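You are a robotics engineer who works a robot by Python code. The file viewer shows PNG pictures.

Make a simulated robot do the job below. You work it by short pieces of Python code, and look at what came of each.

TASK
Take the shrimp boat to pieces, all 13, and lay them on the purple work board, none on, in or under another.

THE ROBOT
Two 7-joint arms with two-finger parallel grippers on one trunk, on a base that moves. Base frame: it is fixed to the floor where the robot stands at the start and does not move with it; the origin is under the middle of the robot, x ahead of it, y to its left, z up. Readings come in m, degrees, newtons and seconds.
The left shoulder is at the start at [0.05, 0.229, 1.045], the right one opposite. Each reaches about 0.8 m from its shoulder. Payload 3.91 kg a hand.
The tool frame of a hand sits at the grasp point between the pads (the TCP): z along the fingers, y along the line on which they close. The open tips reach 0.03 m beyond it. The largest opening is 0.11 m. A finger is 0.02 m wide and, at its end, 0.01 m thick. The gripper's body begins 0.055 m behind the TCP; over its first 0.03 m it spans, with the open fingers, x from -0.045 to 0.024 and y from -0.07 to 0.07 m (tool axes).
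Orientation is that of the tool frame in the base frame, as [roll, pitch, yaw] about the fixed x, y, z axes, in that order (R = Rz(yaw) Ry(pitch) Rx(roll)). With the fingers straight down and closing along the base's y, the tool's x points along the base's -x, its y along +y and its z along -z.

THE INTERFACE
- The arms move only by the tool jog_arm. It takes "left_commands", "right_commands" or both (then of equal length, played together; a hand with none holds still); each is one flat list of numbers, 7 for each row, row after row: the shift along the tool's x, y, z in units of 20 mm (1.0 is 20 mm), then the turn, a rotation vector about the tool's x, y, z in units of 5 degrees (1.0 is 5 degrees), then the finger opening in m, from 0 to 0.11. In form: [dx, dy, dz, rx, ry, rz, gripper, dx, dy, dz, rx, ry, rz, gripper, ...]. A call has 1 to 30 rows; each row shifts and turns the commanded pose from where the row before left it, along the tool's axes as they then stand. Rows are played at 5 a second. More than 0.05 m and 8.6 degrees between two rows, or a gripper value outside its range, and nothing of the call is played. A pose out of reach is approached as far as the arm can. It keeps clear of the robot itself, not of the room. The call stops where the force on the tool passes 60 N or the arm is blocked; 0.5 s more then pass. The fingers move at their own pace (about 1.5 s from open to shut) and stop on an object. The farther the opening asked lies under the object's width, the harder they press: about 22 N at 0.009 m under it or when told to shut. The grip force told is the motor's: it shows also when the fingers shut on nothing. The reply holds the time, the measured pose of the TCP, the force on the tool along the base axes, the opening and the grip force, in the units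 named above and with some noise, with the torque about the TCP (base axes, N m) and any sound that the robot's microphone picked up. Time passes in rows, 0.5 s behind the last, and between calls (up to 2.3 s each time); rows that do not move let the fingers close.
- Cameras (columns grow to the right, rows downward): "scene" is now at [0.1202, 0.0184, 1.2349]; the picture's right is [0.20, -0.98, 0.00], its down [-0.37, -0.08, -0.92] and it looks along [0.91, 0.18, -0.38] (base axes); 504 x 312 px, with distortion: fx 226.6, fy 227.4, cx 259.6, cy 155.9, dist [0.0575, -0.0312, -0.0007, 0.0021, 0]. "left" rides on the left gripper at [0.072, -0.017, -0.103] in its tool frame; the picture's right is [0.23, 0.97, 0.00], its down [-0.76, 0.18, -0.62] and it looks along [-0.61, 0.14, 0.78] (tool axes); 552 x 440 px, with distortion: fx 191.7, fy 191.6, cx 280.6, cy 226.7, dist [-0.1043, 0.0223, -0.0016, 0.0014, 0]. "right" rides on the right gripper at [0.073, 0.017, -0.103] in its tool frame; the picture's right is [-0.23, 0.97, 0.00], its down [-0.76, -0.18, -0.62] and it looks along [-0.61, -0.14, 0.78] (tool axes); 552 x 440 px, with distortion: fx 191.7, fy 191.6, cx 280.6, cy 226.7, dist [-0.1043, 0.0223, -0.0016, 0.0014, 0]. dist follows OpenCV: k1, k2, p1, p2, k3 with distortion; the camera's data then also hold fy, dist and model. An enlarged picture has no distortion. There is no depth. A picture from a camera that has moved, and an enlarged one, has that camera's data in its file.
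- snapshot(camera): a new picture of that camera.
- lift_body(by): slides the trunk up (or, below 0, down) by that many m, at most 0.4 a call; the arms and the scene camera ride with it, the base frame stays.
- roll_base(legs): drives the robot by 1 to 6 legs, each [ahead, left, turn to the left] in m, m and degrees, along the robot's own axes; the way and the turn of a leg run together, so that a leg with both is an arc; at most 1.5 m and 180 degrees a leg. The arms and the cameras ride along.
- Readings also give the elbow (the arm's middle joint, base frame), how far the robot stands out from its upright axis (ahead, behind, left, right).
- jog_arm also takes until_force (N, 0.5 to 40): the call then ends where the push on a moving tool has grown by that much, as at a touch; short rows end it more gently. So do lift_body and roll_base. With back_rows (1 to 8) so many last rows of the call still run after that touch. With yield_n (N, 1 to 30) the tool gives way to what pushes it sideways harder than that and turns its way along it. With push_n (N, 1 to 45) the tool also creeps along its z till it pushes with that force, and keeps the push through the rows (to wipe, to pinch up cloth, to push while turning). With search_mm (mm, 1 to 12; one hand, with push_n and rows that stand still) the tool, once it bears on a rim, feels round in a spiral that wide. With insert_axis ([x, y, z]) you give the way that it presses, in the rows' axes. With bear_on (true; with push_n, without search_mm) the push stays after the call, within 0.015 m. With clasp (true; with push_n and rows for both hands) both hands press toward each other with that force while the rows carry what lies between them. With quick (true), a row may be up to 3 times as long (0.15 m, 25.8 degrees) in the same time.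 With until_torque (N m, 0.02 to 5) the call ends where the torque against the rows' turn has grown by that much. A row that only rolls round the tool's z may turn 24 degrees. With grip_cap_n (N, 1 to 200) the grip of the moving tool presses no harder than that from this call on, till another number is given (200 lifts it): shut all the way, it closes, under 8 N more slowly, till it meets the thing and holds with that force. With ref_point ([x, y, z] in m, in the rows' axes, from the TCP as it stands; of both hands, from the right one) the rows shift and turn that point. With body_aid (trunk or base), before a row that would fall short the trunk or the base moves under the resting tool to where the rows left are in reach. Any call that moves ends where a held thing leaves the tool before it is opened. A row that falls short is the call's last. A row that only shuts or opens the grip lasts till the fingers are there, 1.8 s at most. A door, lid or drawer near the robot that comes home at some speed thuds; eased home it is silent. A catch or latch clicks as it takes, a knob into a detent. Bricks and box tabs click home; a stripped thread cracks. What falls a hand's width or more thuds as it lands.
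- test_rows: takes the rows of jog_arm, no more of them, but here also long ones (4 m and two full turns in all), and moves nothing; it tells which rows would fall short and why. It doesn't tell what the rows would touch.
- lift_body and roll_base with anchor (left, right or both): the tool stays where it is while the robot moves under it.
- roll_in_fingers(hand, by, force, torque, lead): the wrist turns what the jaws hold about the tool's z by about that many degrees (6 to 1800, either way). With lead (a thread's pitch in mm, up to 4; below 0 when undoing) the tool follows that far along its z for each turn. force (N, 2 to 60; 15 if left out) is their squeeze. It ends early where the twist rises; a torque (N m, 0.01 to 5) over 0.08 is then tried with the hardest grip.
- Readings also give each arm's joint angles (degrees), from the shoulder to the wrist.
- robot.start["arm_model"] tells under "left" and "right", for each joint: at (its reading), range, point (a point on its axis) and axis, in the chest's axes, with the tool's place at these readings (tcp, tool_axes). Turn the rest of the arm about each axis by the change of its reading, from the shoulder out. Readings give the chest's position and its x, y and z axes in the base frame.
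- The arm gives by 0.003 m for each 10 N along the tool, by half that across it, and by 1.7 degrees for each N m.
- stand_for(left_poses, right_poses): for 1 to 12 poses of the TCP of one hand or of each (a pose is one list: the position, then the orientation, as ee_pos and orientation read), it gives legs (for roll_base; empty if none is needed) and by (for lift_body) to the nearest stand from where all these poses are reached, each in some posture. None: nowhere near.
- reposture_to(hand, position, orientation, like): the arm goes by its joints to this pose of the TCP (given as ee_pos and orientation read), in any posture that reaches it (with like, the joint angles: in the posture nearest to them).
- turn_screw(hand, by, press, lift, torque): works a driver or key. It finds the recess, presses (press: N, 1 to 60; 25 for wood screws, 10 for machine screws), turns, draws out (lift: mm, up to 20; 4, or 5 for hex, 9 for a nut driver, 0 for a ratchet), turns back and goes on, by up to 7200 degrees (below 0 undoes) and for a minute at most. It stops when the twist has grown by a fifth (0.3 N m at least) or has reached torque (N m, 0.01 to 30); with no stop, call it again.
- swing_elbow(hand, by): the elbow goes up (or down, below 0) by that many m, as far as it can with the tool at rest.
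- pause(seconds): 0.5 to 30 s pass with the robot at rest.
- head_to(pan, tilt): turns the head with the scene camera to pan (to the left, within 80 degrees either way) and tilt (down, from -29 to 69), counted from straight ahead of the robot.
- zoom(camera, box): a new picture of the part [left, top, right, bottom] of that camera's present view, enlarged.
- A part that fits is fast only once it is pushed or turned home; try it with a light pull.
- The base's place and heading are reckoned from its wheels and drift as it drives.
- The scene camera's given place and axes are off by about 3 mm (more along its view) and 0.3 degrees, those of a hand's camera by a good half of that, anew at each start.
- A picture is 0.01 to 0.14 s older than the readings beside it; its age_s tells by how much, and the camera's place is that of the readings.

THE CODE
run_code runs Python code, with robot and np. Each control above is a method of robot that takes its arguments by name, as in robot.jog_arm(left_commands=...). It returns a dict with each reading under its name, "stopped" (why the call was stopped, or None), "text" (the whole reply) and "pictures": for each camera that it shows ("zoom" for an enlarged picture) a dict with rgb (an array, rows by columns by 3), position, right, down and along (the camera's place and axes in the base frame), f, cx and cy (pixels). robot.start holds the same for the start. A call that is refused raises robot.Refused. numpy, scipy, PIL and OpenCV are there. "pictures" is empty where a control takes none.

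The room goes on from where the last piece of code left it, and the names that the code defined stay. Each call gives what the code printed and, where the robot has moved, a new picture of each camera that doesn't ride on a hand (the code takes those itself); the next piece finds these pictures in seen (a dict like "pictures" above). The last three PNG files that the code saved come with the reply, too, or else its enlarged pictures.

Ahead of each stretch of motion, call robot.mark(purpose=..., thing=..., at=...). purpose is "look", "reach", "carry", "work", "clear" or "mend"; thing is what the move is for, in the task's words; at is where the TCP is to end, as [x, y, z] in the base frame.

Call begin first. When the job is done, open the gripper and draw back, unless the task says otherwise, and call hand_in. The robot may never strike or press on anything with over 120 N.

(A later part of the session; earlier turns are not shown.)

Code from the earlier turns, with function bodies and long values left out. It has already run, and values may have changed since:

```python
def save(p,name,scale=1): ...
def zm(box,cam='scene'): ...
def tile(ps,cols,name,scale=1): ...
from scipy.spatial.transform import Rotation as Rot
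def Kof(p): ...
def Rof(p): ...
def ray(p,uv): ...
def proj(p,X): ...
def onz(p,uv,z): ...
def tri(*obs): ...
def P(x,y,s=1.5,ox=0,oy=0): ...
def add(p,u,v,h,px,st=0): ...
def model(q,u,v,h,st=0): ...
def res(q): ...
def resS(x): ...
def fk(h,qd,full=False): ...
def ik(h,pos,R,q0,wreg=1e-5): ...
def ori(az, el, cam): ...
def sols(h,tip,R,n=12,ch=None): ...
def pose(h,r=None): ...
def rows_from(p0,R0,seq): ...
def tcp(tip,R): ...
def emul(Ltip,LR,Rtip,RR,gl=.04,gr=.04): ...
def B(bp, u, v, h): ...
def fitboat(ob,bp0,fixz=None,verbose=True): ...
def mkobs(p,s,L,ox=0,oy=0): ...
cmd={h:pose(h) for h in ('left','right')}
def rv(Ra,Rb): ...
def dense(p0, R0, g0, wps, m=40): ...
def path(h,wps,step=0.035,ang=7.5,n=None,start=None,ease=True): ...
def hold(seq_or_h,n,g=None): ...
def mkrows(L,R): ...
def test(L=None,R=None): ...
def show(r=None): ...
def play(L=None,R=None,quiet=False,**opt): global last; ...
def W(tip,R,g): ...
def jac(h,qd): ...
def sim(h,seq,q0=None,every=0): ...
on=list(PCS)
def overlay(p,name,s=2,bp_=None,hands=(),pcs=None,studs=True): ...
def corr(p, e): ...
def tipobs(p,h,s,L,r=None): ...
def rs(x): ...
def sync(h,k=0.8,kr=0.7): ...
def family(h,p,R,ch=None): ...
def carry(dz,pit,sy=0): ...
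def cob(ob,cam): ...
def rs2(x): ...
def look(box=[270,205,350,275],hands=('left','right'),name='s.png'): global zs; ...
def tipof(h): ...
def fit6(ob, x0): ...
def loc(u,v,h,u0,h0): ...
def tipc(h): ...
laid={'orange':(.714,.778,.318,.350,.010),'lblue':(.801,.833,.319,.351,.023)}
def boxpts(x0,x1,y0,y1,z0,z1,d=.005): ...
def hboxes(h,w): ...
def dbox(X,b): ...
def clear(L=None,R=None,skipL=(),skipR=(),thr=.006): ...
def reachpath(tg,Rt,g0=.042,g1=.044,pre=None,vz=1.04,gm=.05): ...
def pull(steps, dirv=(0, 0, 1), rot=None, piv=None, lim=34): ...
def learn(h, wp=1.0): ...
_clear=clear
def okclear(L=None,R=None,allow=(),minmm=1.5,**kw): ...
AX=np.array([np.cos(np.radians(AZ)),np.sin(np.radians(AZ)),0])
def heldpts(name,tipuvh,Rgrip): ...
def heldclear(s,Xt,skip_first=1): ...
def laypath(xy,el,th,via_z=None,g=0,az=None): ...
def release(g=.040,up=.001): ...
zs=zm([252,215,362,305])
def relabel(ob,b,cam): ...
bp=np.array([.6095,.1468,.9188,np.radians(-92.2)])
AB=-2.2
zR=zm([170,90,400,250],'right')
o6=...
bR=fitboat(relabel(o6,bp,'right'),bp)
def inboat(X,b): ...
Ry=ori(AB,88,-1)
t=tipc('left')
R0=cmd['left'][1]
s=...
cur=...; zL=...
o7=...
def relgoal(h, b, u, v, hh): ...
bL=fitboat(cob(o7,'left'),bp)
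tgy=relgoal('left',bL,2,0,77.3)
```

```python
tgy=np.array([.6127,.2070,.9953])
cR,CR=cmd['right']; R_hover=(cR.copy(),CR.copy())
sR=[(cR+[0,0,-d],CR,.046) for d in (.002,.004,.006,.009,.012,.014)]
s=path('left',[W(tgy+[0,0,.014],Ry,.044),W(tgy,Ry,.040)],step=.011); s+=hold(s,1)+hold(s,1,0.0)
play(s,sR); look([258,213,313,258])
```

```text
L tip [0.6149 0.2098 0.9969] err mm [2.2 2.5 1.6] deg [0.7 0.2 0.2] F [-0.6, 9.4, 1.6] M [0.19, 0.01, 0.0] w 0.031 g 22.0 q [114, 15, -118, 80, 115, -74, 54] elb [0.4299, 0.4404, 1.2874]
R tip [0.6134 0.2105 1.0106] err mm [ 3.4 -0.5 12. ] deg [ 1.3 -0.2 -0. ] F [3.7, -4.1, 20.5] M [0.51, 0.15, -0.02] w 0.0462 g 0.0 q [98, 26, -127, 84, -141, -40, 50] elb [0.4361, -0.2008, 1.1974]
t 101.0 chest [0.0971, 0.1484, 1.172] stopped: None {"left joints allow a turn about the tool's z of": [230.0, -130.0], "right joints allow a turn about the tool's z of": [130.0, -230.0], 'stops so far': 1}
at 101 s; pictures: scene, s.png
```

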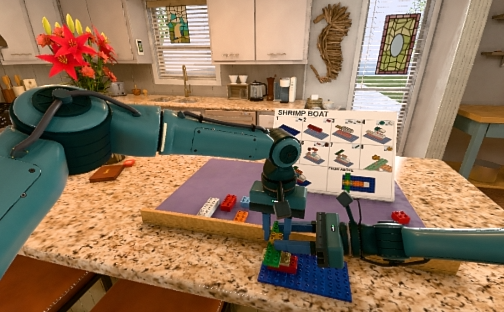

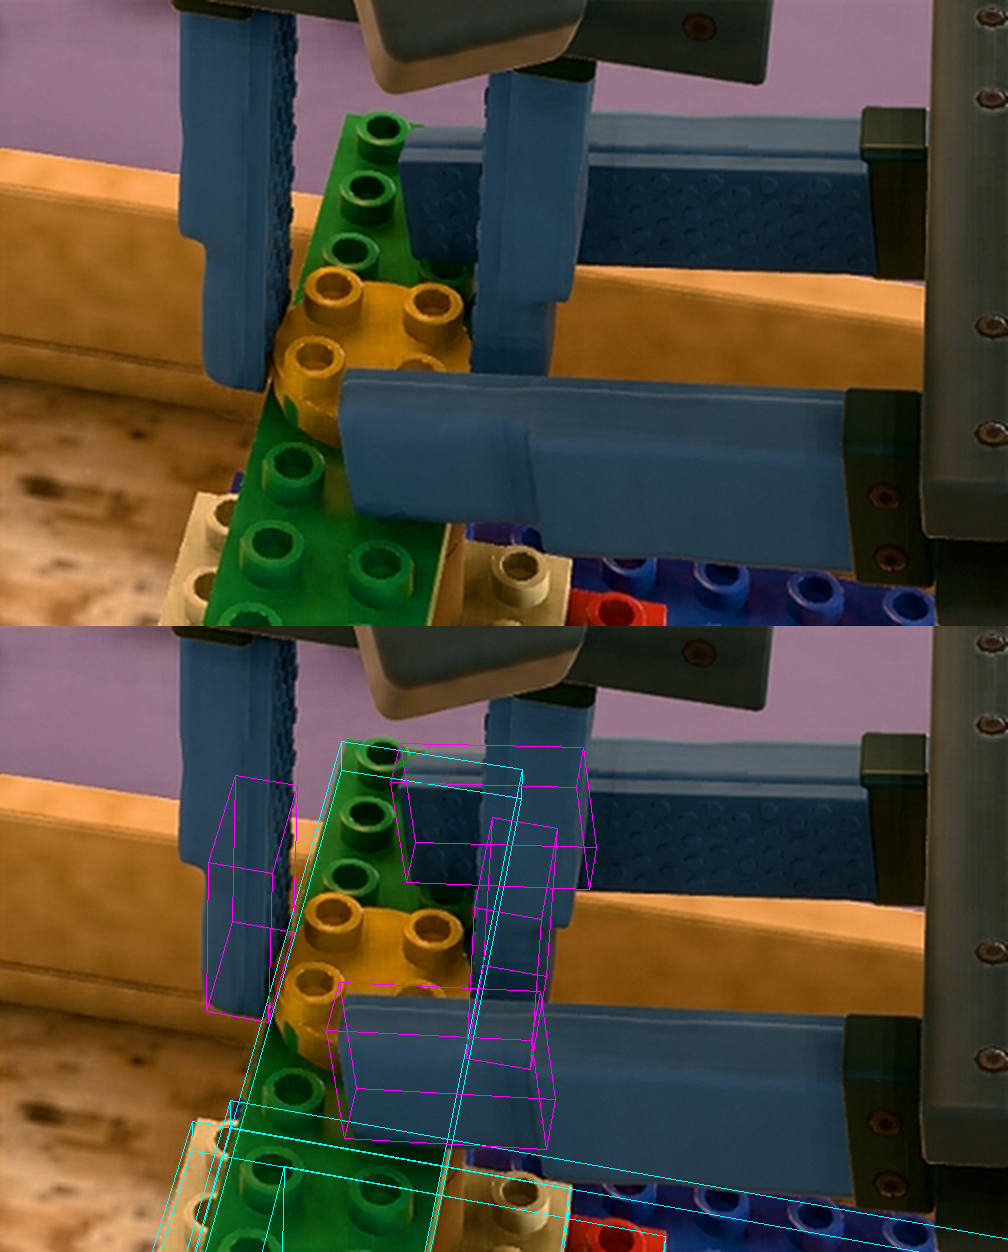

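```python
robot.mark(purpose='work',thing=cur,at=(cmd['left'][0]+[0,0,.014]).tolist())
c,C=cmd['left']; pv=tipc('left')+[0,.0025-.016,0]; s=[]
for dy,d,a in [(.0025,0,0),(.0027,.002,1),(.0027,.004,2),(.0027,.006,3)]:
    Q=Rot.from_rotvec(AX*np.radians(a)).as_matrix(); c1=c+[0,dy,0]; s.append((pv+Q@(c1-pv)+[0,0,d],Q@C,0))
play(s); look([258,210,313,255])
```

```text
L tip [0.615  0.2102 0.9969] err mm [ 2.5  0.6 -5.3] deg [0.  0.4 0.2] F [3.4, 1.1, -9.4] M [0.03, -0.09, 0.12] w 0.0309 g 21.3 q [114, 13, -118, 79, 115, -76, 55] elb [0.4333, 0.4338, 1.286]
R tip [0.6131 0.2107 1.0107] err mm [ 3.1 -0.3 12. ] deg [ 1.5 -0.4  0.1] F [1.0, -3.9, 22.0] M [0.49, -0.03, -0.03] w 0.0459 g 0.0 q [98, 26, -126, 84, -141, -40, 49] elb [0.4361, -0.2008, 1.1974]
t 102.1 chest [0.0979, 0.1485, 1.171] stopped: None {"left joints allow a turn about the tool's z of": [230.0, -130.0], 'heard': 'pop', 'stops so far': 1}
at 102 s; pictures: scene, s.png
```

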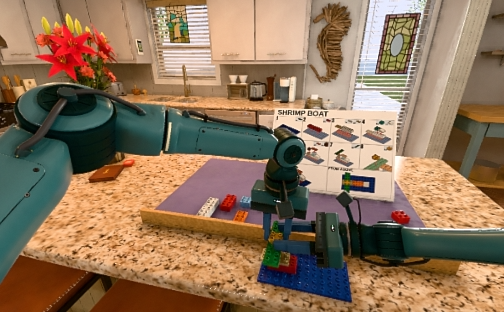

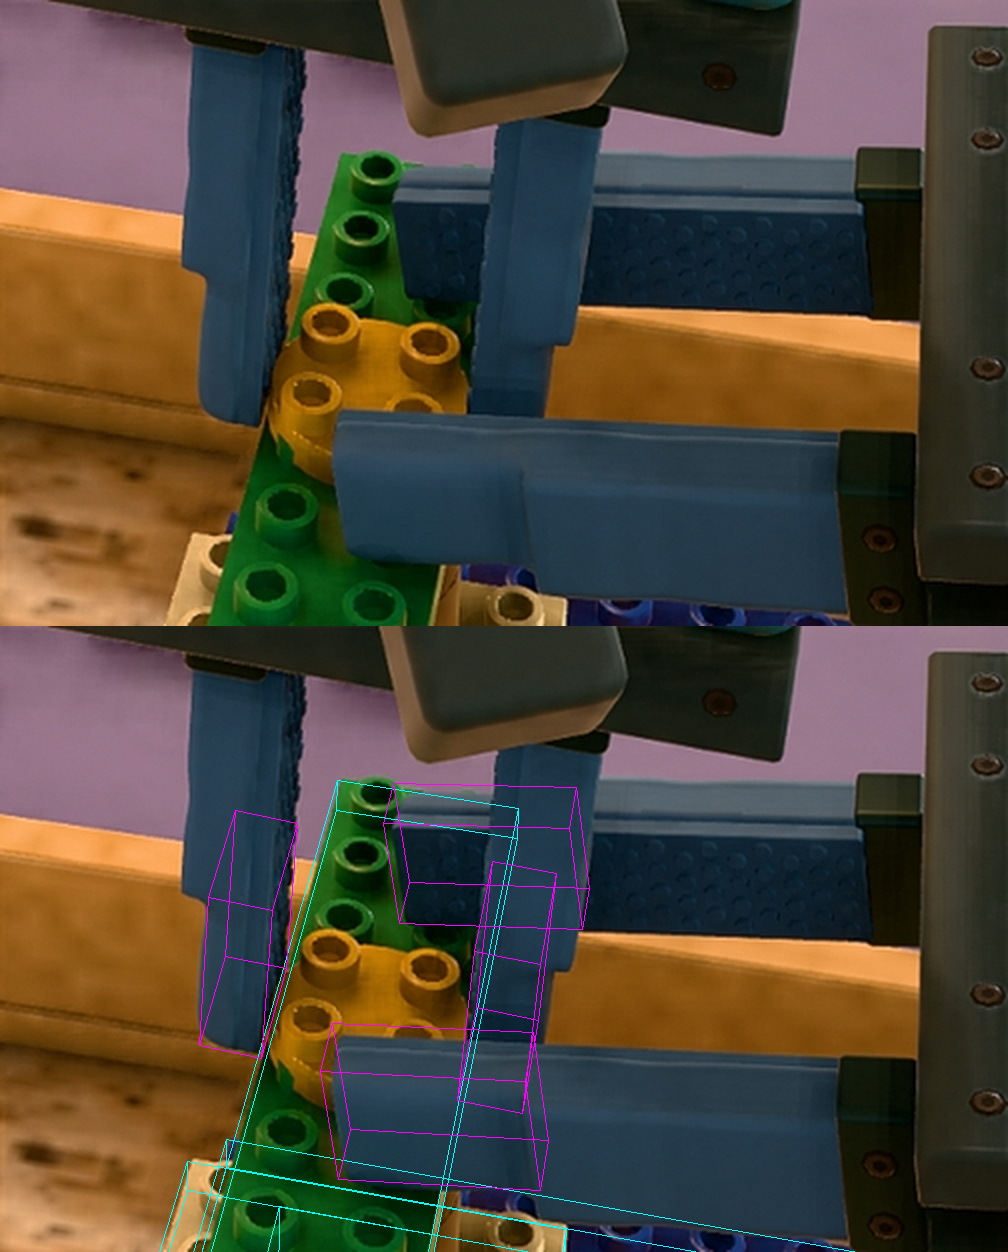

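```python
ok=pull([[(1.5,1),(3,1.5),(5,1),(8,0)],[(10,-.5),(12,-1)]],dirv=(.15,0,1),rot=AX,piv=tipc('left')) if False else None
c,C=cmd['left']; pv=tipc('left'); s=[]
for d,a in [(.0015,1),(.003,1.5),(.005,1),(.008,0)]:
    Q=Rot.from_rotvec(AX*np.radians(a)).as_matrix(); s.append((pv+Q@(c-pv)+[d*.15,0,d],Q@C,0))
play(s); look([258,207,313,252])
```

```text
L tip [0.6139 0.2093 1.0093] err mm [-0.  -0.5 -0.9] deg [ 0.3 -0.1  0. ] F [-0.3, -1.2, -0.4] M [-0.05, -0.02, -0.01] w 0.0308 g 22.2 q [115, 13, -117, 79, 115, -78, 54] elb [0.4296, 0.4317, 1.2914]
R tip [0.6121 0.2116 1.0086] err mm [2.3 0.6 9.9] deg [ 1.5 -0.3  0.4] F [1.4, -3.2, 20.7] M [0.45, 0.14, 0.04] w 0.0461 g 0.1 q [98, 25, -126, 84, -141, -40, 50] elb [0.4344, -0.2043, 1.1997]
t 103.8 chest [0.0968, 0.1488, 1.1724] stopped: None {"left joints allow a turn about the tool's z of": [230.0, -130.0], 'stops so far': 1}
at 104 s; pictures: scene, s.png
```

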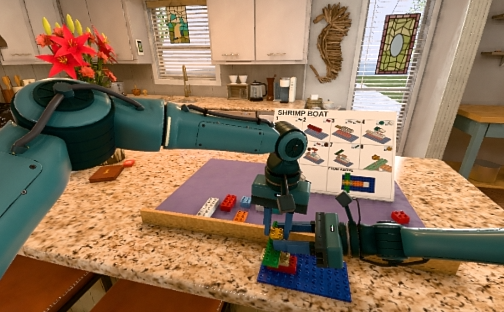

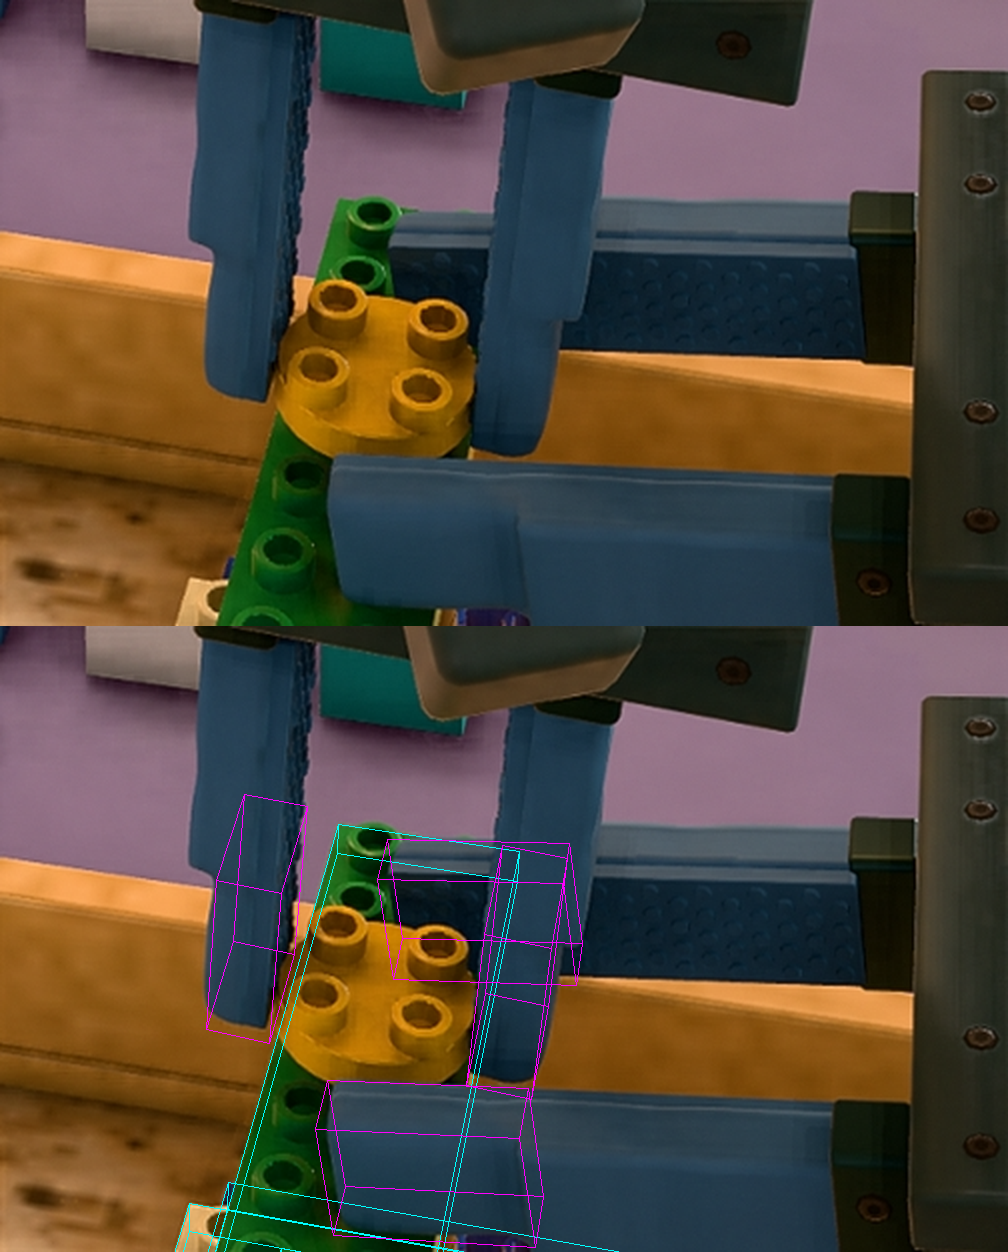

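```python
on.remove('yellow'); learn('left',.8)
bp=np.array([.6097,.1462,.9190,np.radians(-92.1)]); AB=-2.1
sL=laypath([.730,.387],88,.0028,via_z=1.04)
cR,CR=cmd['right']
Rb=ori(90+AB,6,1); tb2=B(bp,1.55,0,54.7)
sR=[(cR+[0,0,d],CR,.046) for d in (.006,.012,.015)]
sR+=path('right',[W(B(bp,3.7,0,90),ori(90+AB,9,1),.046),W(B(bp,4.1,0,72),ori(90+AB,7,1),.046),W(B(bp,3.6,0,56.5),Rb,.046),W(tb2,Rb,.042)],step=.013,ang=4,start=sR[-1]); sR+=hold(sR,1)+hold(sR,1,0.0)
keep=cmd['right']; cmd['right']=(cR+[0,0,.0115],CR); _clear(sL,[(cR+[0,0,.012],CR,.046)]*2+sR[2:],skipR=('brown1','brown2')); cmd['right']=keep
print(len(sL),len(sR),test(sL,sR))
```

```text
learn left [-0.  -0.1 -0.1] [ 0.03 -0.    0.  ]
close: [('r', 'f1', 'green', np.float64(0.5), 1), ('r', 'f2', 'green', np.float64(0.4), 1), ('l', 'f1', 'board', np.float64(2.5), 12), ('l', 'f2', 'board', np.float64(2.5), 12), ('r', 'g1', 'green', np.float64(2.5), 15), ('r', 'g2', 'green', np.float64(2.5), 13)]
12 15 every row is in reach
at 104 s; pictures: scene
```

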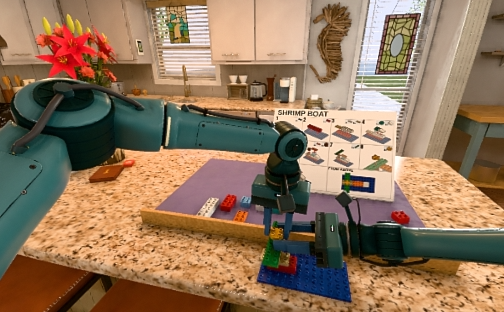

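```python
sR=sR[:8]+[(p+[0,0,-.001],R_,g) for p,R_,g in sR[8:]]
robot.mark(purpose='carry',thing=cur,at=sL[-1][0].tolist()); play(sL,sR)
zR=zm([170,90,400,250],'right'); save(zR,'r.png',2); look([250,205,350,280])
```

```text
L tip [0.7329 0.3868 0.933 ] err mm [ 3.  -0.1  0. ] deg [-0.1  0.2 -0. ] F [0.9, 0.9, 3.0] M [-0.04, -0.03, 0.03] w 0.0308 g 22.0 q [99, 21, -119, 46, 114, -76, 19] elb [0.4421, 0.4695, 1.2094]
R tip [0.6148 0.217  0.9741] err mm [ 2.6 -0.3  1.4] deg [-0.  -0.   0.2] F [0.1, -0.2, 0.1] M [-0.02, 0.02, 0.02] w 0.0312 g 21.7 q [90, 23, -125, 79, -139, -43, 45] elb [0.4389, -0.1903, 1.1595]
t 107.6 chest [0.0987, 0.1487, 1.171] stopped: None {"left joints allow a turn about the tool's z of": [190.0, -160.0], "right joints allow a turn about the tool's z of": [140.0, -230.0], 'stops so far': 1}
at 108 s; pictures: scene, r.png, s.png
```

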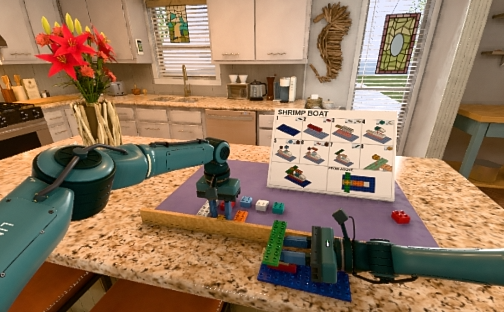

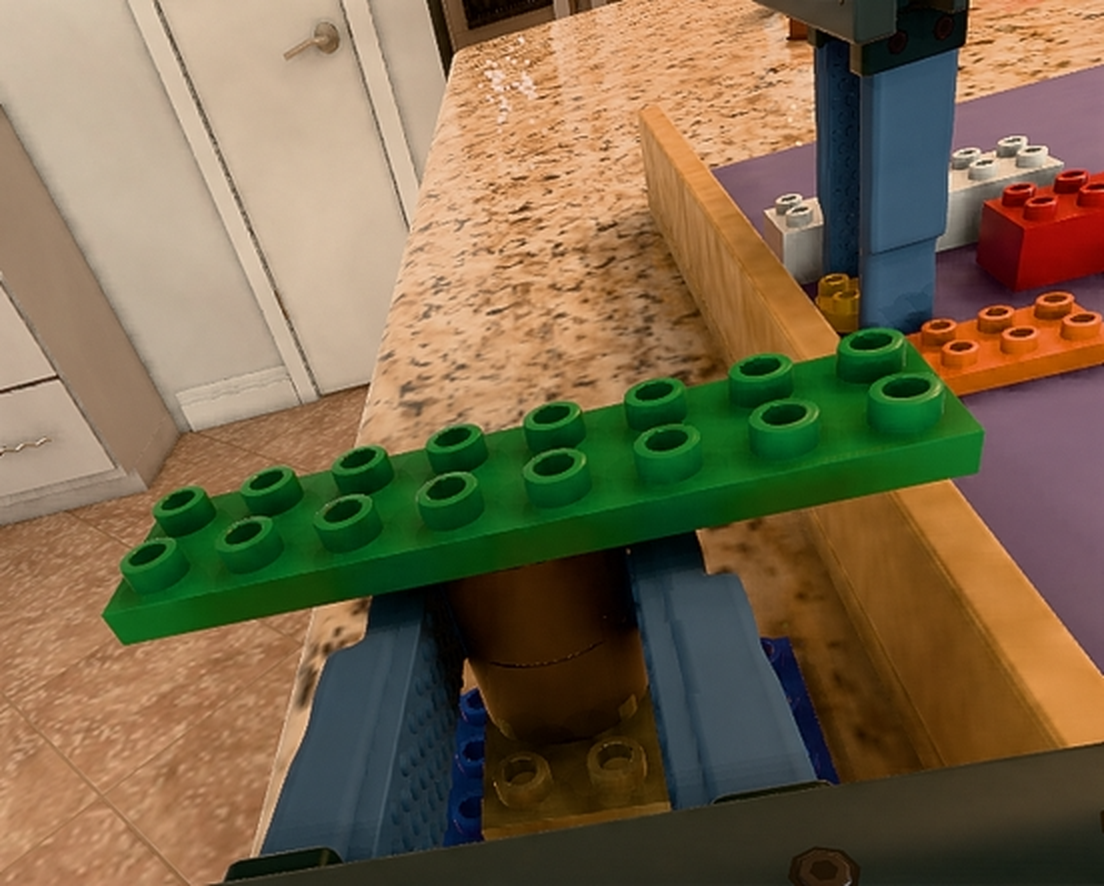

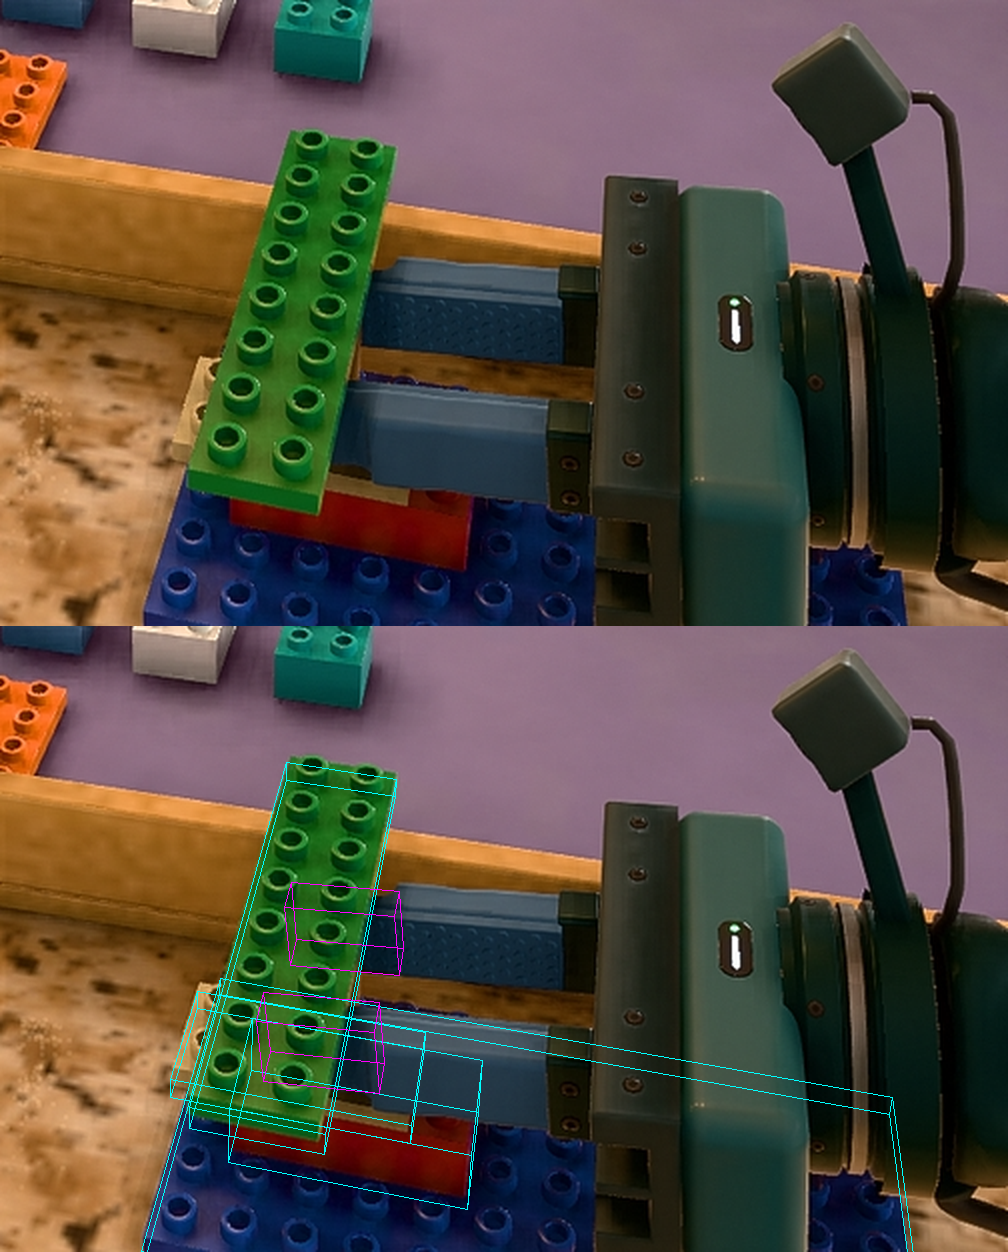

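```python
laid['yellow']=(.714,.748,.371,.403,.010); learn('right')
o8=mkobs(zs,2,[(1.5,3.5,80.4,(227,437)),(2.5,3.5,80.4,(292,451)),(1.5,-3.5,80.4,(312,140)),(2.5,-3.5,80.4,(366,149)),(1.5,.5,80.4,(267,296)),(2.5,.5,80.4,(327,306)),(.5,2.5,10,(178,581)),(.5,1.5,10,(193,531)),(5.5,2.5,10,(495,594)) ,(3,4,70.4,(320,514)),(1,4,70.4,(188,488)),(5,1,6.4,(465,571))])
bS=fitboat(relabel(o8,bp,'scene'),bp,fixz=.9185)
o9=mkobs(zR,2,[(2.5,3.5,80.4,(149,553)),(1.5,3.5,80.4,(180,499)),(2.5,-3.5,80.4,(905,389)),(1.5,-3.5,80.4,(871,343)),(2.5,.5,80.4,(448,487)),(2.5,-.5,80.4,(555,465)),(1.5,.5,80.4,(455,437)),(3,4,70.4,(128,645)),(3,-4,70.4,(977,472)),(3.5,.5,35.6,(520,772)),(3.5,-.5,35.6,(617,757))])
bR=fitboat(cob(o9,'right'),bp); print(inboat(tipof('right'),bR),tipc('right'),B(bS,2,0,0),B(bR,2,0,0))
```

```text
learn right [ 1.1 -0.   0.7] [-0.08 -0.07  0.09]
[0.6132 0.147  0.9185] -92.75 res max 0.9 rms 0.46
[0.6097 0.1491 0.92  ] -92.62 res max 2.5 rms 0.86
[ 1.7473 -1.9987 54.0695] [0.6134 0.2172 0.9733] [0.6162 0.2109 0.9185] [0.6126 0.2131 0.92  ]
at 108 s; pictures: none, as the robot has not moved
```

```python
bp=np.array([.6108,.1462,.9188,np.radians(-92.7)]); AB=-2.7
Rgn=ori(AB,68,-1); tg=B(bp,2,.15,73.0)
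t=tipc('left'); R0=cmd['left'][1]
s=path('left',[W(t+[0,0,.055],R0,.040),W([.675,.30,1.035],ori(AB,78,-1),.046),W(tg+[-.004,0,.034],Rgn,.046),W(tg,Rgn,.042)],start=(*cmd['left'],.040),step=.03); s+=hold(s,1)+hold(s,1,0.0)
cR,CR=cmd['right']; Rh0=(cR.copy(),CR.copy())
sR=hold('right',len(s)-7)+[(cR+[0,0,-d],CR,0) for d in (.002,.005,.008)]
if okclear(s,None,skipL=('yellow','green','brown2')):
    play(L=release(.040,.001),quiet=True)
    cur='green plate'; robot.mark(purpose='reach',thing=cur,at=s[-1][0].tolist())
    play(s,sR); look([255,212,320,265]); save(zm([190,90,370,240],'left'),'l.png',2)
```

```text
close [('l', 'f2', 'other g2', 4.1, 13), ('l', 'f2', 'other f2', 4.8, 15)] | ok [] | every row is in reach
L tip [0.6117 0.2111 0.9906] err mm [ 0.3  0.7 -1.2] deg [ 0.3 -0.   0.1] F [-1.1, 3.8, 0.0] M [0.02, 0.03, 0.02] w 0.0309 g 22.7 q [121, 19, -123, 102, 93, -58, 77] elb [0.4155, 0.4603, 1.3092]
R tip [0.6149 0.217  0.9741] err mm [ 1.5 -0.2  8.2] deg [ 1.1 -0.1  0.1] F [-1.7, -0.5, 12.5] M [0.28, 0.04, -0.04] w 0.0312 g 21.9 q [90, 23, -124, 78, -139, -44, 44] elb [0.4403, -0.1874, 1.1528]
t 112.5 chest [0.0975, 0.1501, 1.1702] stopped: None {"left joints allow a turn about the tool's z of": [240.0, -100.0], "right joints allow a turn about the tool's z of": [140.0, -230.0], 'stops so far': 1}
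at 113 s; pictures: scene, s.png, l.png
```

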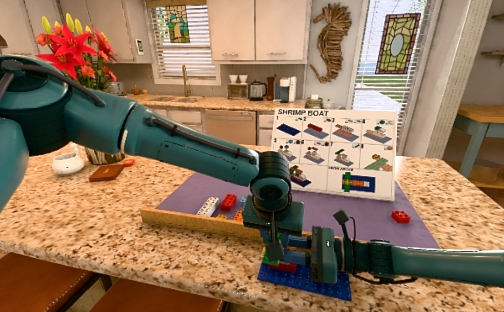

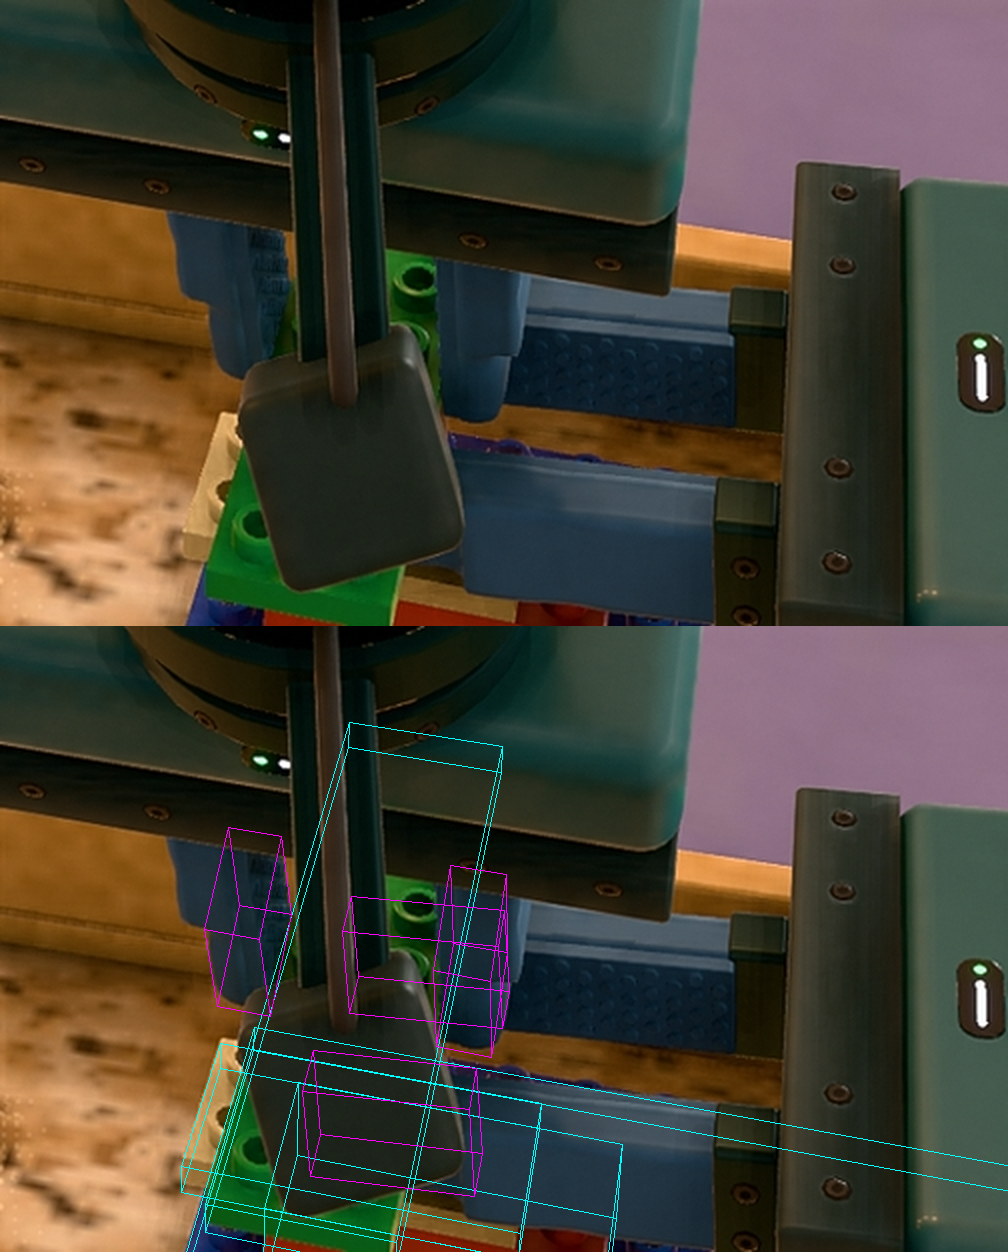

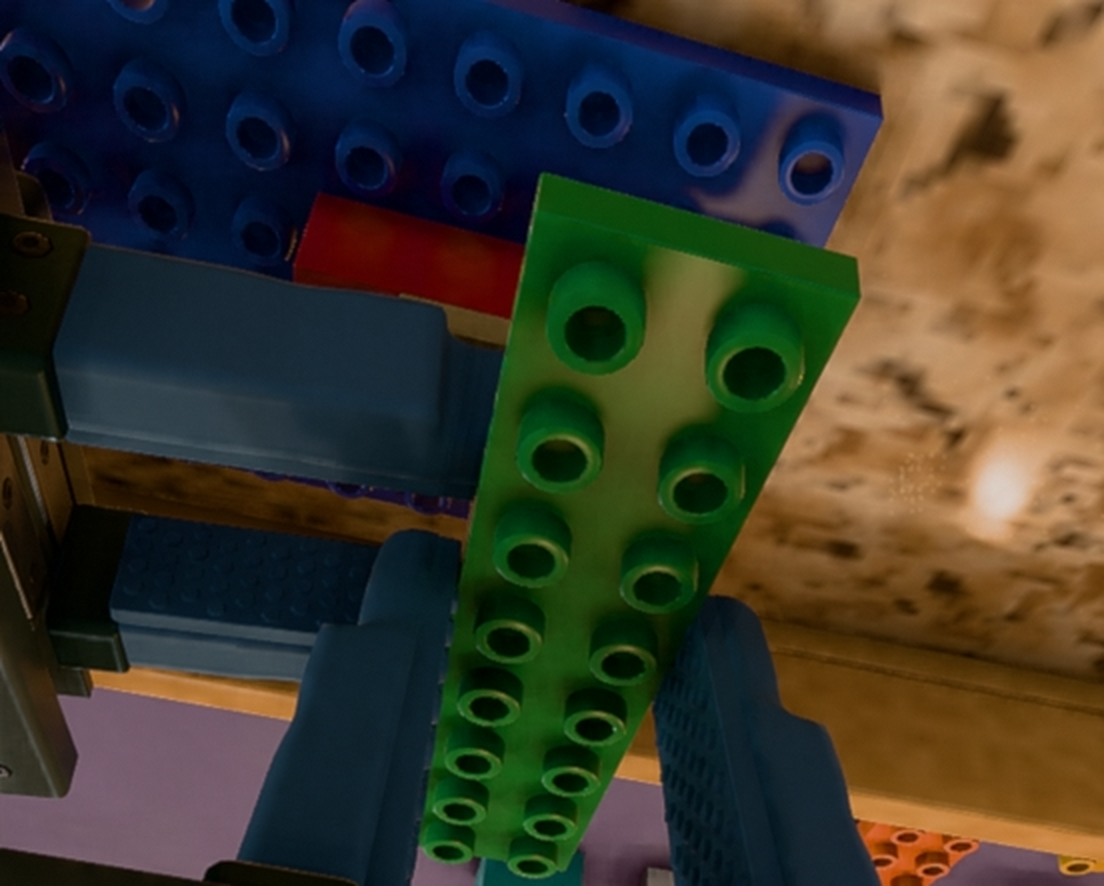

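```python
robot.mark(purpose='work',thing=cur,at=(cmd['left'][0]+[0,0,.014]).tolist())
def peel(prof,axis,piv,shift=(0,0,0),lat=(0,0,0)):
    c,C=cmd['left']; c=c+np.array(shift); s=[]
    for d,a in prof:
        Q=Rot.from_rotvec(np.array(axis)*np.radians(a)).as_matrix(); s.append((piv+Q@(c-piv)+(np.array(lat)+[0,0,1])*d/1000,Q@C,0))
    return s
AYb=np.array([-np.sin(np.radians(AB)),np.cos(np.radians(AB)),0]); AXb=np.array([np.cos(np.radians(AB)),np.sin(np.radians(AB)),0])
s=peel([(0,0),(1.5,1),(3,2),(4.5,3),(6,3.5),(8,3.5),(10,3),(13,2)],AYb,B(bp,2,-1,70.4),shift=(0,.001,0),lat=(.08,0,0))
cR,CR=cmd['right']
play(s,[(cR+[0,0,-.003],CR,0)]); save(zm([170,90,400,250],'right'),'r.png',2); save(zm([190,90,370,240],'left'),'l.png',2)
```

```text
L tip [0.6139 0.2116 1.0039] err mm [ 1.4  0.3 -1.5] deg [0.2 0.1 0.2] F [0.1, 0.6, 0.7] M [-0.02, 0.0, 0.0] w 0.0309 g 21.8 q [121, 19, -121, 99, 98, -61, 72] elb [0.4089, 0.4623, 1.3142]
R tip [0.6148 0.2177 0.9738] err mm [ 1.3  0.5 10.7] deg [ 1.5 -0.3  0. ] F [0.8, 0.0, 18.8] M [0.39, 0.02, -0.03] w 0.0312 g 22.1 q [89, 23, -124, 78, -139, -44, 44] elb [0.4398, -0.1857, 1.155]
t 115.0 chest [0.0973, 0.1498, 1.1702] stopped: None {"left joints allow a turn about the tool's z of": [240.0, -100.0], "right joints allow a turn about the tool's z of": [140.0, -230.0], 'heard': 'pop', 'stops so far': 1}
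at 115 s; pictures: scene, r.png, l.png
```

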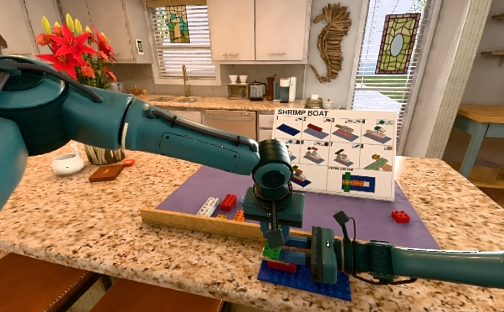

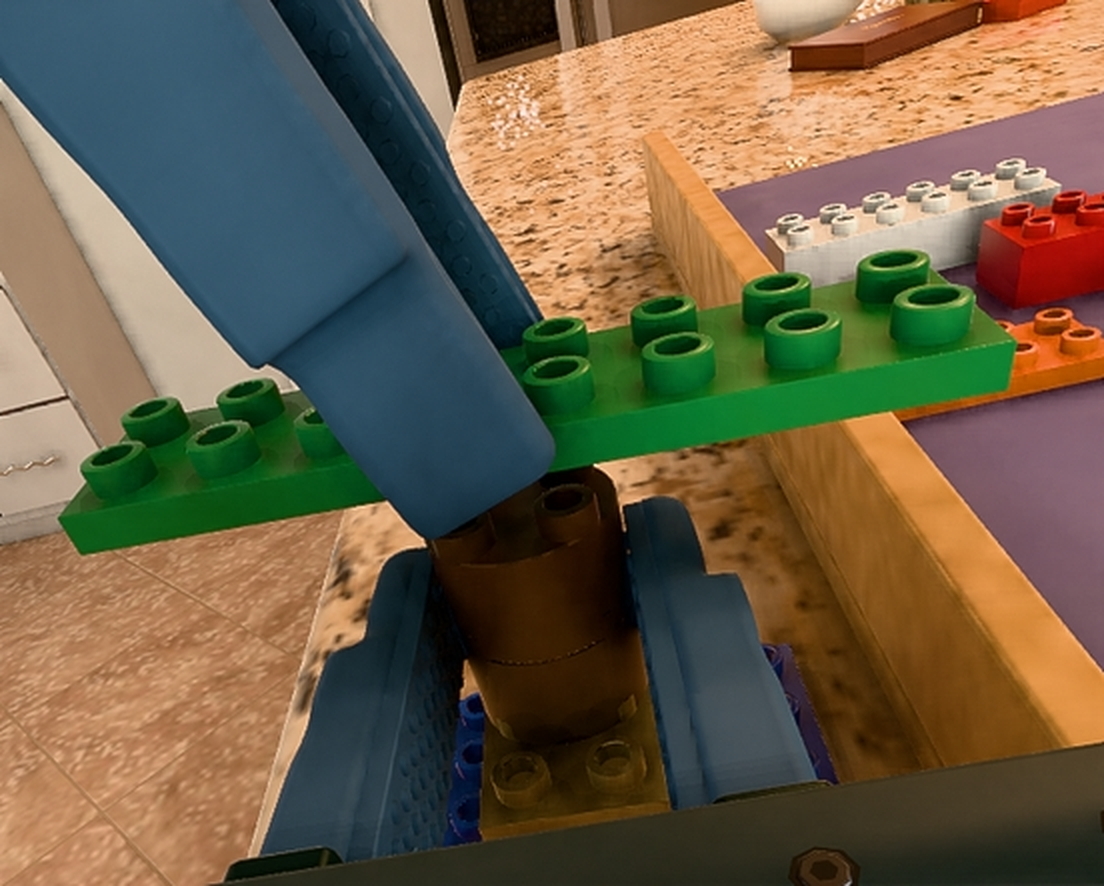

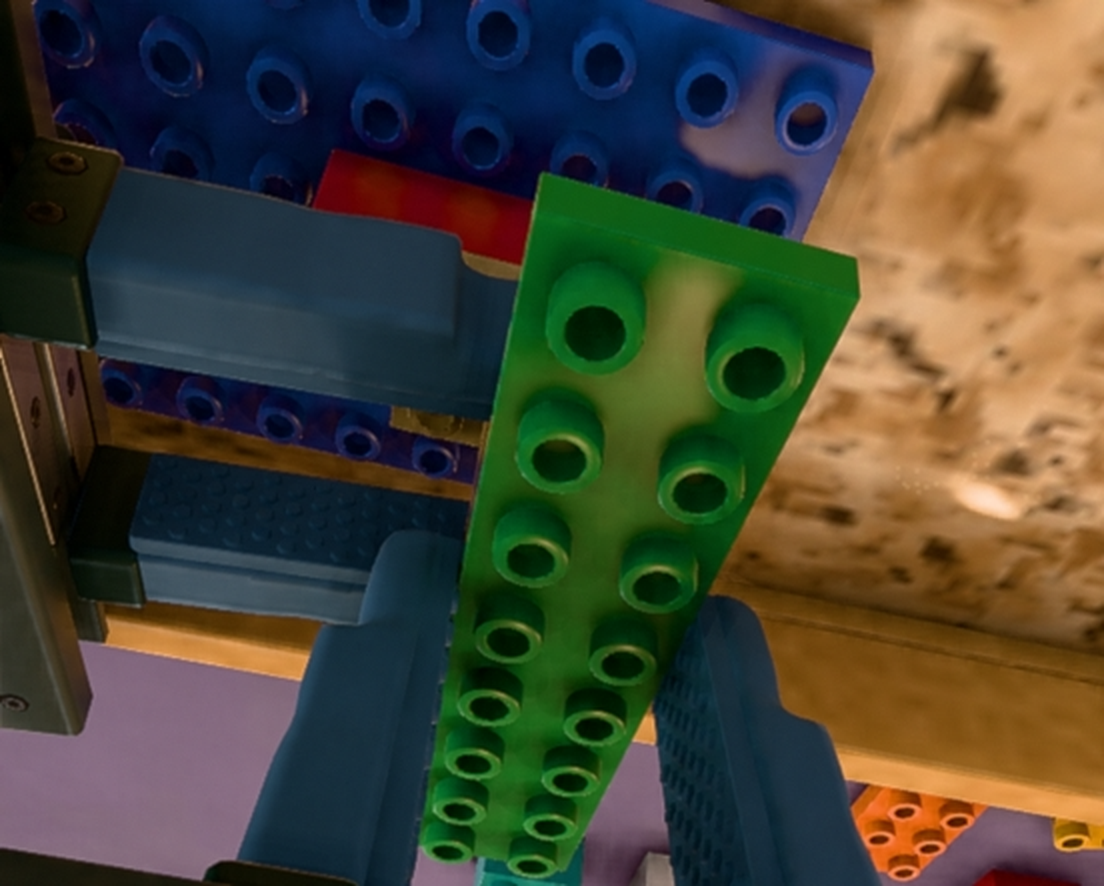

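```python
on.remove('green'); learn('left',.8)
Xt=heldpts('green',(2,.15,72.5),Rgn)
sL=laypath([.772,.176],68,.0036,via_z=1.03)
cR,CR=cmd['right']
Rb1=ori(90+AB,18,1); tb1=B(bp,1.6,0,36.3)
sR=[(cR+[0,0,.006],CR,0),(*Rh0,0),(*Rh0,.044),(*Rh0,.044)]
sR+=path('right',[W(tb1,Rb1,.044)],step=.007,ang=3,start=sR[-1]); sR+=hold(sR,1)+hold(sR,1,0.0)
keep=cmd['right']; cmd['right']=Rh0; _clear(sL,[(*Rh0,0)]+sR[1:],skipR=('brown1','tan')); heldclear(sL,Xt); cmd['right']=keep
print(len(sL),len(sR),test(sL,sR))
```

```text
learn left [ 0.2  0.  -0.2] [0.01 0.01 0.01]
close: [('r', 'f1', 'brown2', np.float64(-1.2), 1), ('r', 'f2', 'brown2', np.float64(-0.5), 12), ('r', 'g1', 'brown2', np.float64(-0.5), 12), ('r', 'g2', 'brown2', np.float64(-0.5), 12), ('l', 'f1', 'board', np.float64(-0.1), 10), ('l', 'f2', 'board', np.float64(-0.1), 10), ('l', 'cam', 'other body', np.float64(5.8), 10), ('r', 'body', 'other cam', np.float64(5.9), 10), ('r', 'f1', 'redA', np.float64(1.2), 12), ('r', 'f2', 'redA', np.float64(1.2), 12)]
held {} ends [0.71  0.158 0.932] [0.839 0.194 0.942]
10 12 every row is in reach
at 115 s; pictures: scene
```

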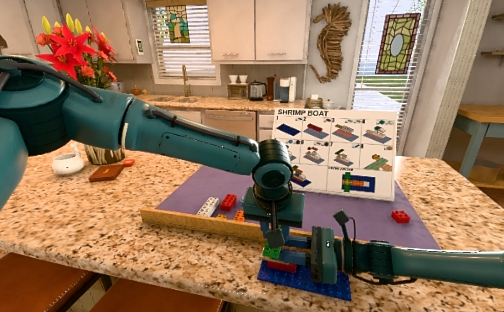

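```python
robot.mark(purpose='carry',thing=cur,at=sL[-1][0].tolist()); play(sL,sR)
zR=zm([170,90,400,250],'right'); save(zR,'r.png',2); look([250,195,350,280])
```

```text
L tip [0.7757 0.1758 0.935 ] err mm [ 3.6 -0.2  1.2] deg [-0.  -0.1  0.1] F [0.7, -2.3, 4.3] M [0.0, 0.0, -0.02] w 0.0309 g 22.1 q [98, -2, -120, 44, 102, -59, 44] elb [0.4573, 0.3507, 1.2006]
R tip [0.6139 0.2193 0.9547] err mm [-0.3  2.8 -0.5] deg [ 0.1 -0.1 -0.2] F [0.3, -0.2, 0.4] M [0.01, -0.01, -0.01] w 0.0314 g 22.1 q [98, 21, -132, 82, -142, -35, 51] elb [0.4418, -0.1754, 1.1982]
t 118.0 chest [0.0979, 0.1479, 1.1706] stopped: None {"left joints allow a turn about the tool's z of": [210.0, -130.0], "right joints allow a turn about the tool's z of": [130.0, -230.0], 'stops so far': 1}
at 118 s; pictures: scene, r.png, s.png
```

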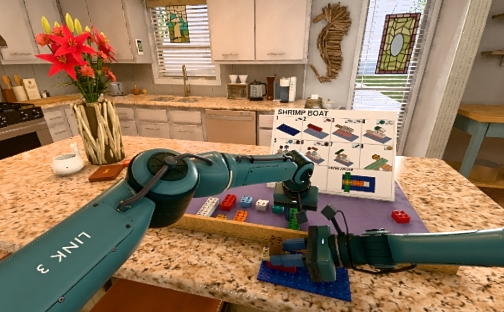

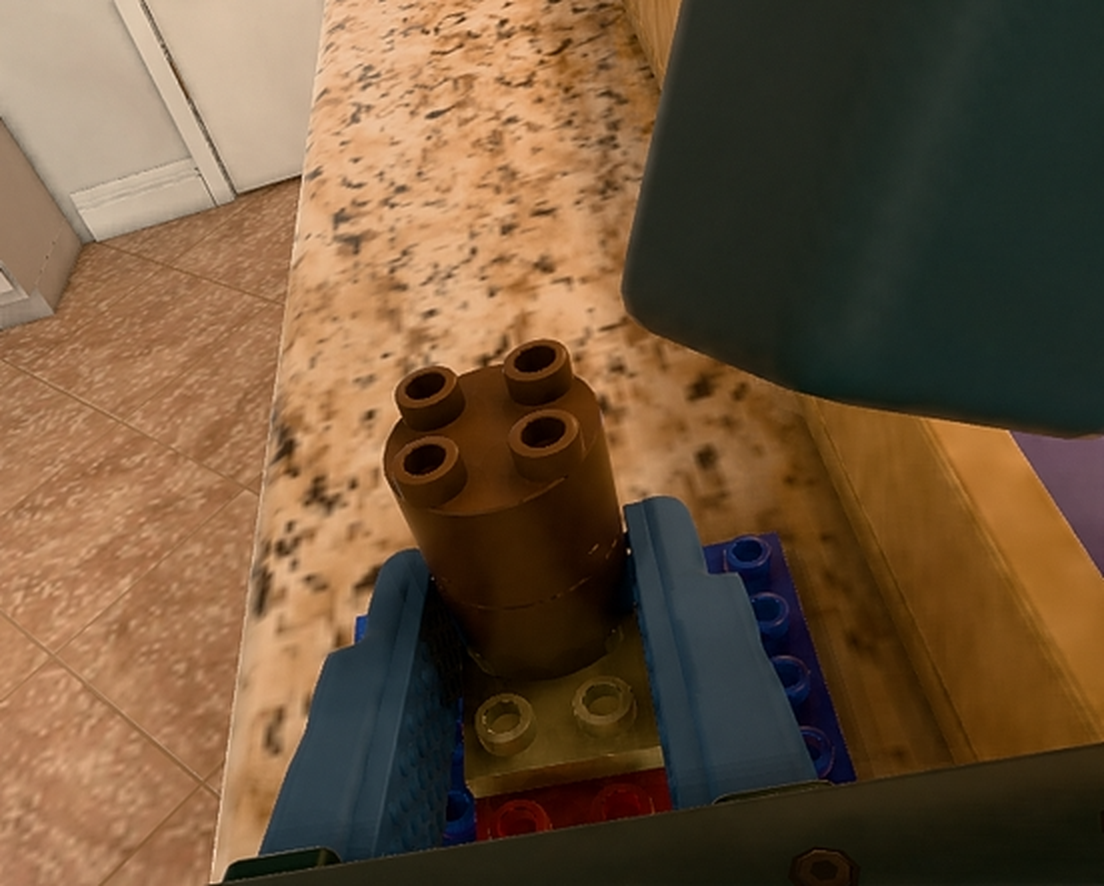

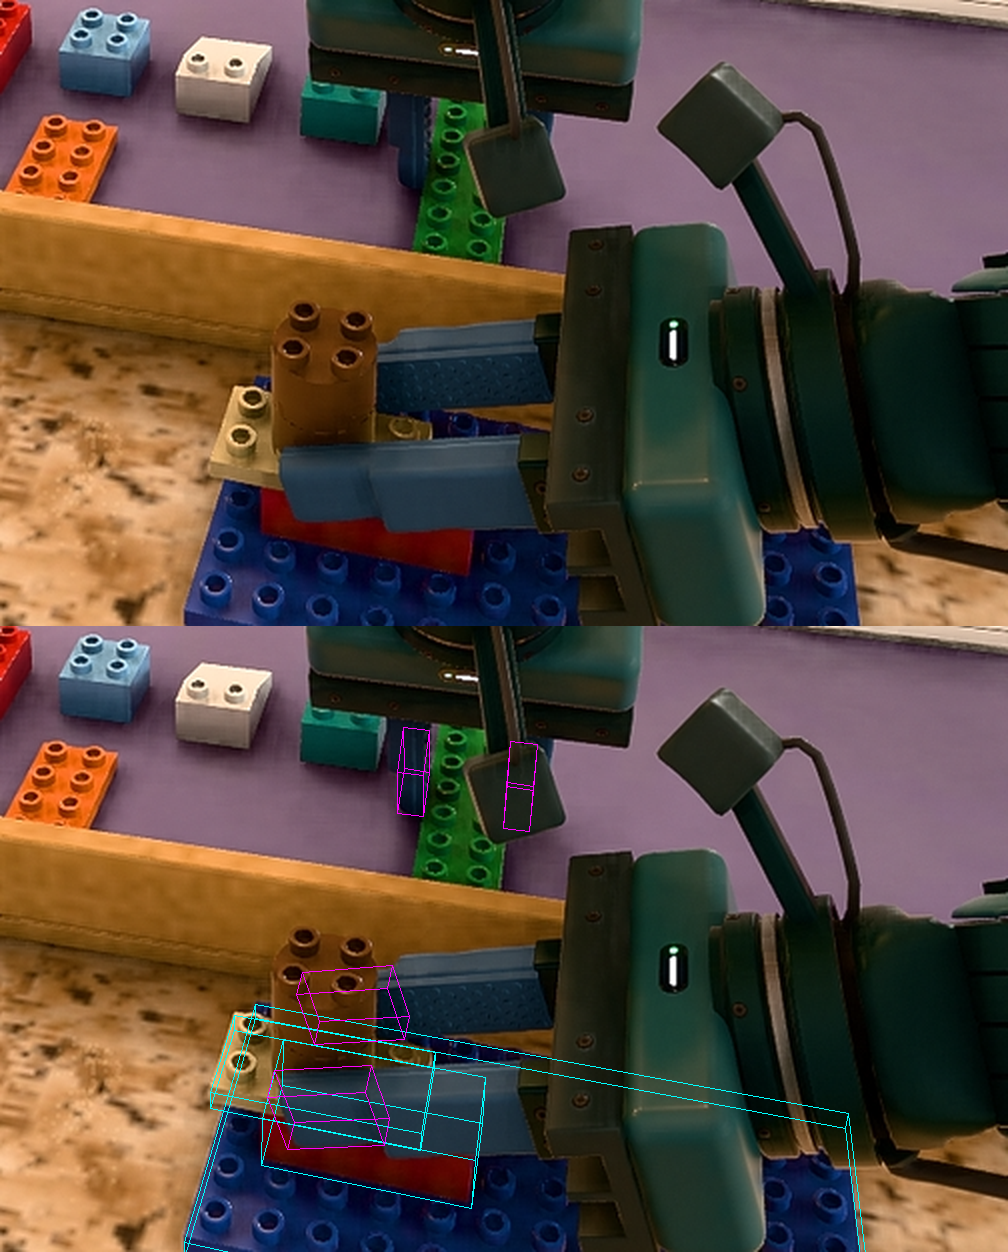

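```python
laid['green']=(.712,.842,.157,.195,.010); learn('right')
Rb2=ori(AB,70,-1); tg=B(bp,2,0,59.5)+[-.0005,.001,0]
t=tipc('left'); R0=cmd['left'][1]
s=path('left',[W(t+[0,0,.05],R0,.040),W([.69,.195,1.025],ori(AB,69,-1),.046),W(tg+[-.004,0,.04],Rb2,.046),W(tg,Rb2,.042)],start=(*cmd['left'],.040),step=.03); s+=hold(s,1)+hold(s,1,0.0)
cR,CR=cmd['right']; Rh0=(cR.copy(),CR.copy())
sR=hold('right',len(s)-6)+[(cR+[0,0,-d],CR,0) for d in (.002,.005,.008,.010)]
if okclear(s,None,skipL=('green','brown2')):
    play(L=release(.040,.0015),quiet=True)
    cur='upper brown round brick'; robot.mark(purpose='reach',thing=cur,at=s[-1][0].tolist())
    play(s,sR); save(zm([170,90,400,250],'right'),'r.png',2); save(zm([190,90,370,240],'left'),'l.png',2)
```

```text
learn right [-0.1  0.8 -0.1] [ 0.04 -0.03 -0.04]
close [('l', 'f2', 'other g2', 4.4, 11), ('l', 'f1', 'brown1', 4.9, 13), ('l', 'f2', 'brown1', 4.9, 13)] | ok [] | every row is in reach
L tip [0.6141 0.2103 0.9772] err mm [ 0.7 -0.9 -1.1] deg [ 0.1 -0.   0.2] F [-0.4, 3.5, 1.7] M [0.03, 0.02, 0.04] w 0.0302 g 21.5 q [119, 18, -124, 99, 95, -57, 75] elb [0.4177, 0.459, 1.3049]
R tip [0.6147 0.2182 0.9543] err mm [0.6 0.6 8.8] deg [ 1.1 -0.1 -0. ] F [-2.7, -2.7, 17.3] M [0.23, -0.06, -0.05] w 0.0314 g 21.7 q [97, 21, -131, 81, -141, -36, 50] elb [0.4454, -0.1748, 1.1928]
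t 121.6 chest [0.0962, 0.1488, 1.1709] stopped: None {"left joints allow a turn about the tool's z of": [240.0, -100.0], "right joints allow a turn about the tool's z of": [130.0, -230.0], 'stops so far': 1}
at 122 s; pictures: scene, r.png, l.png
```

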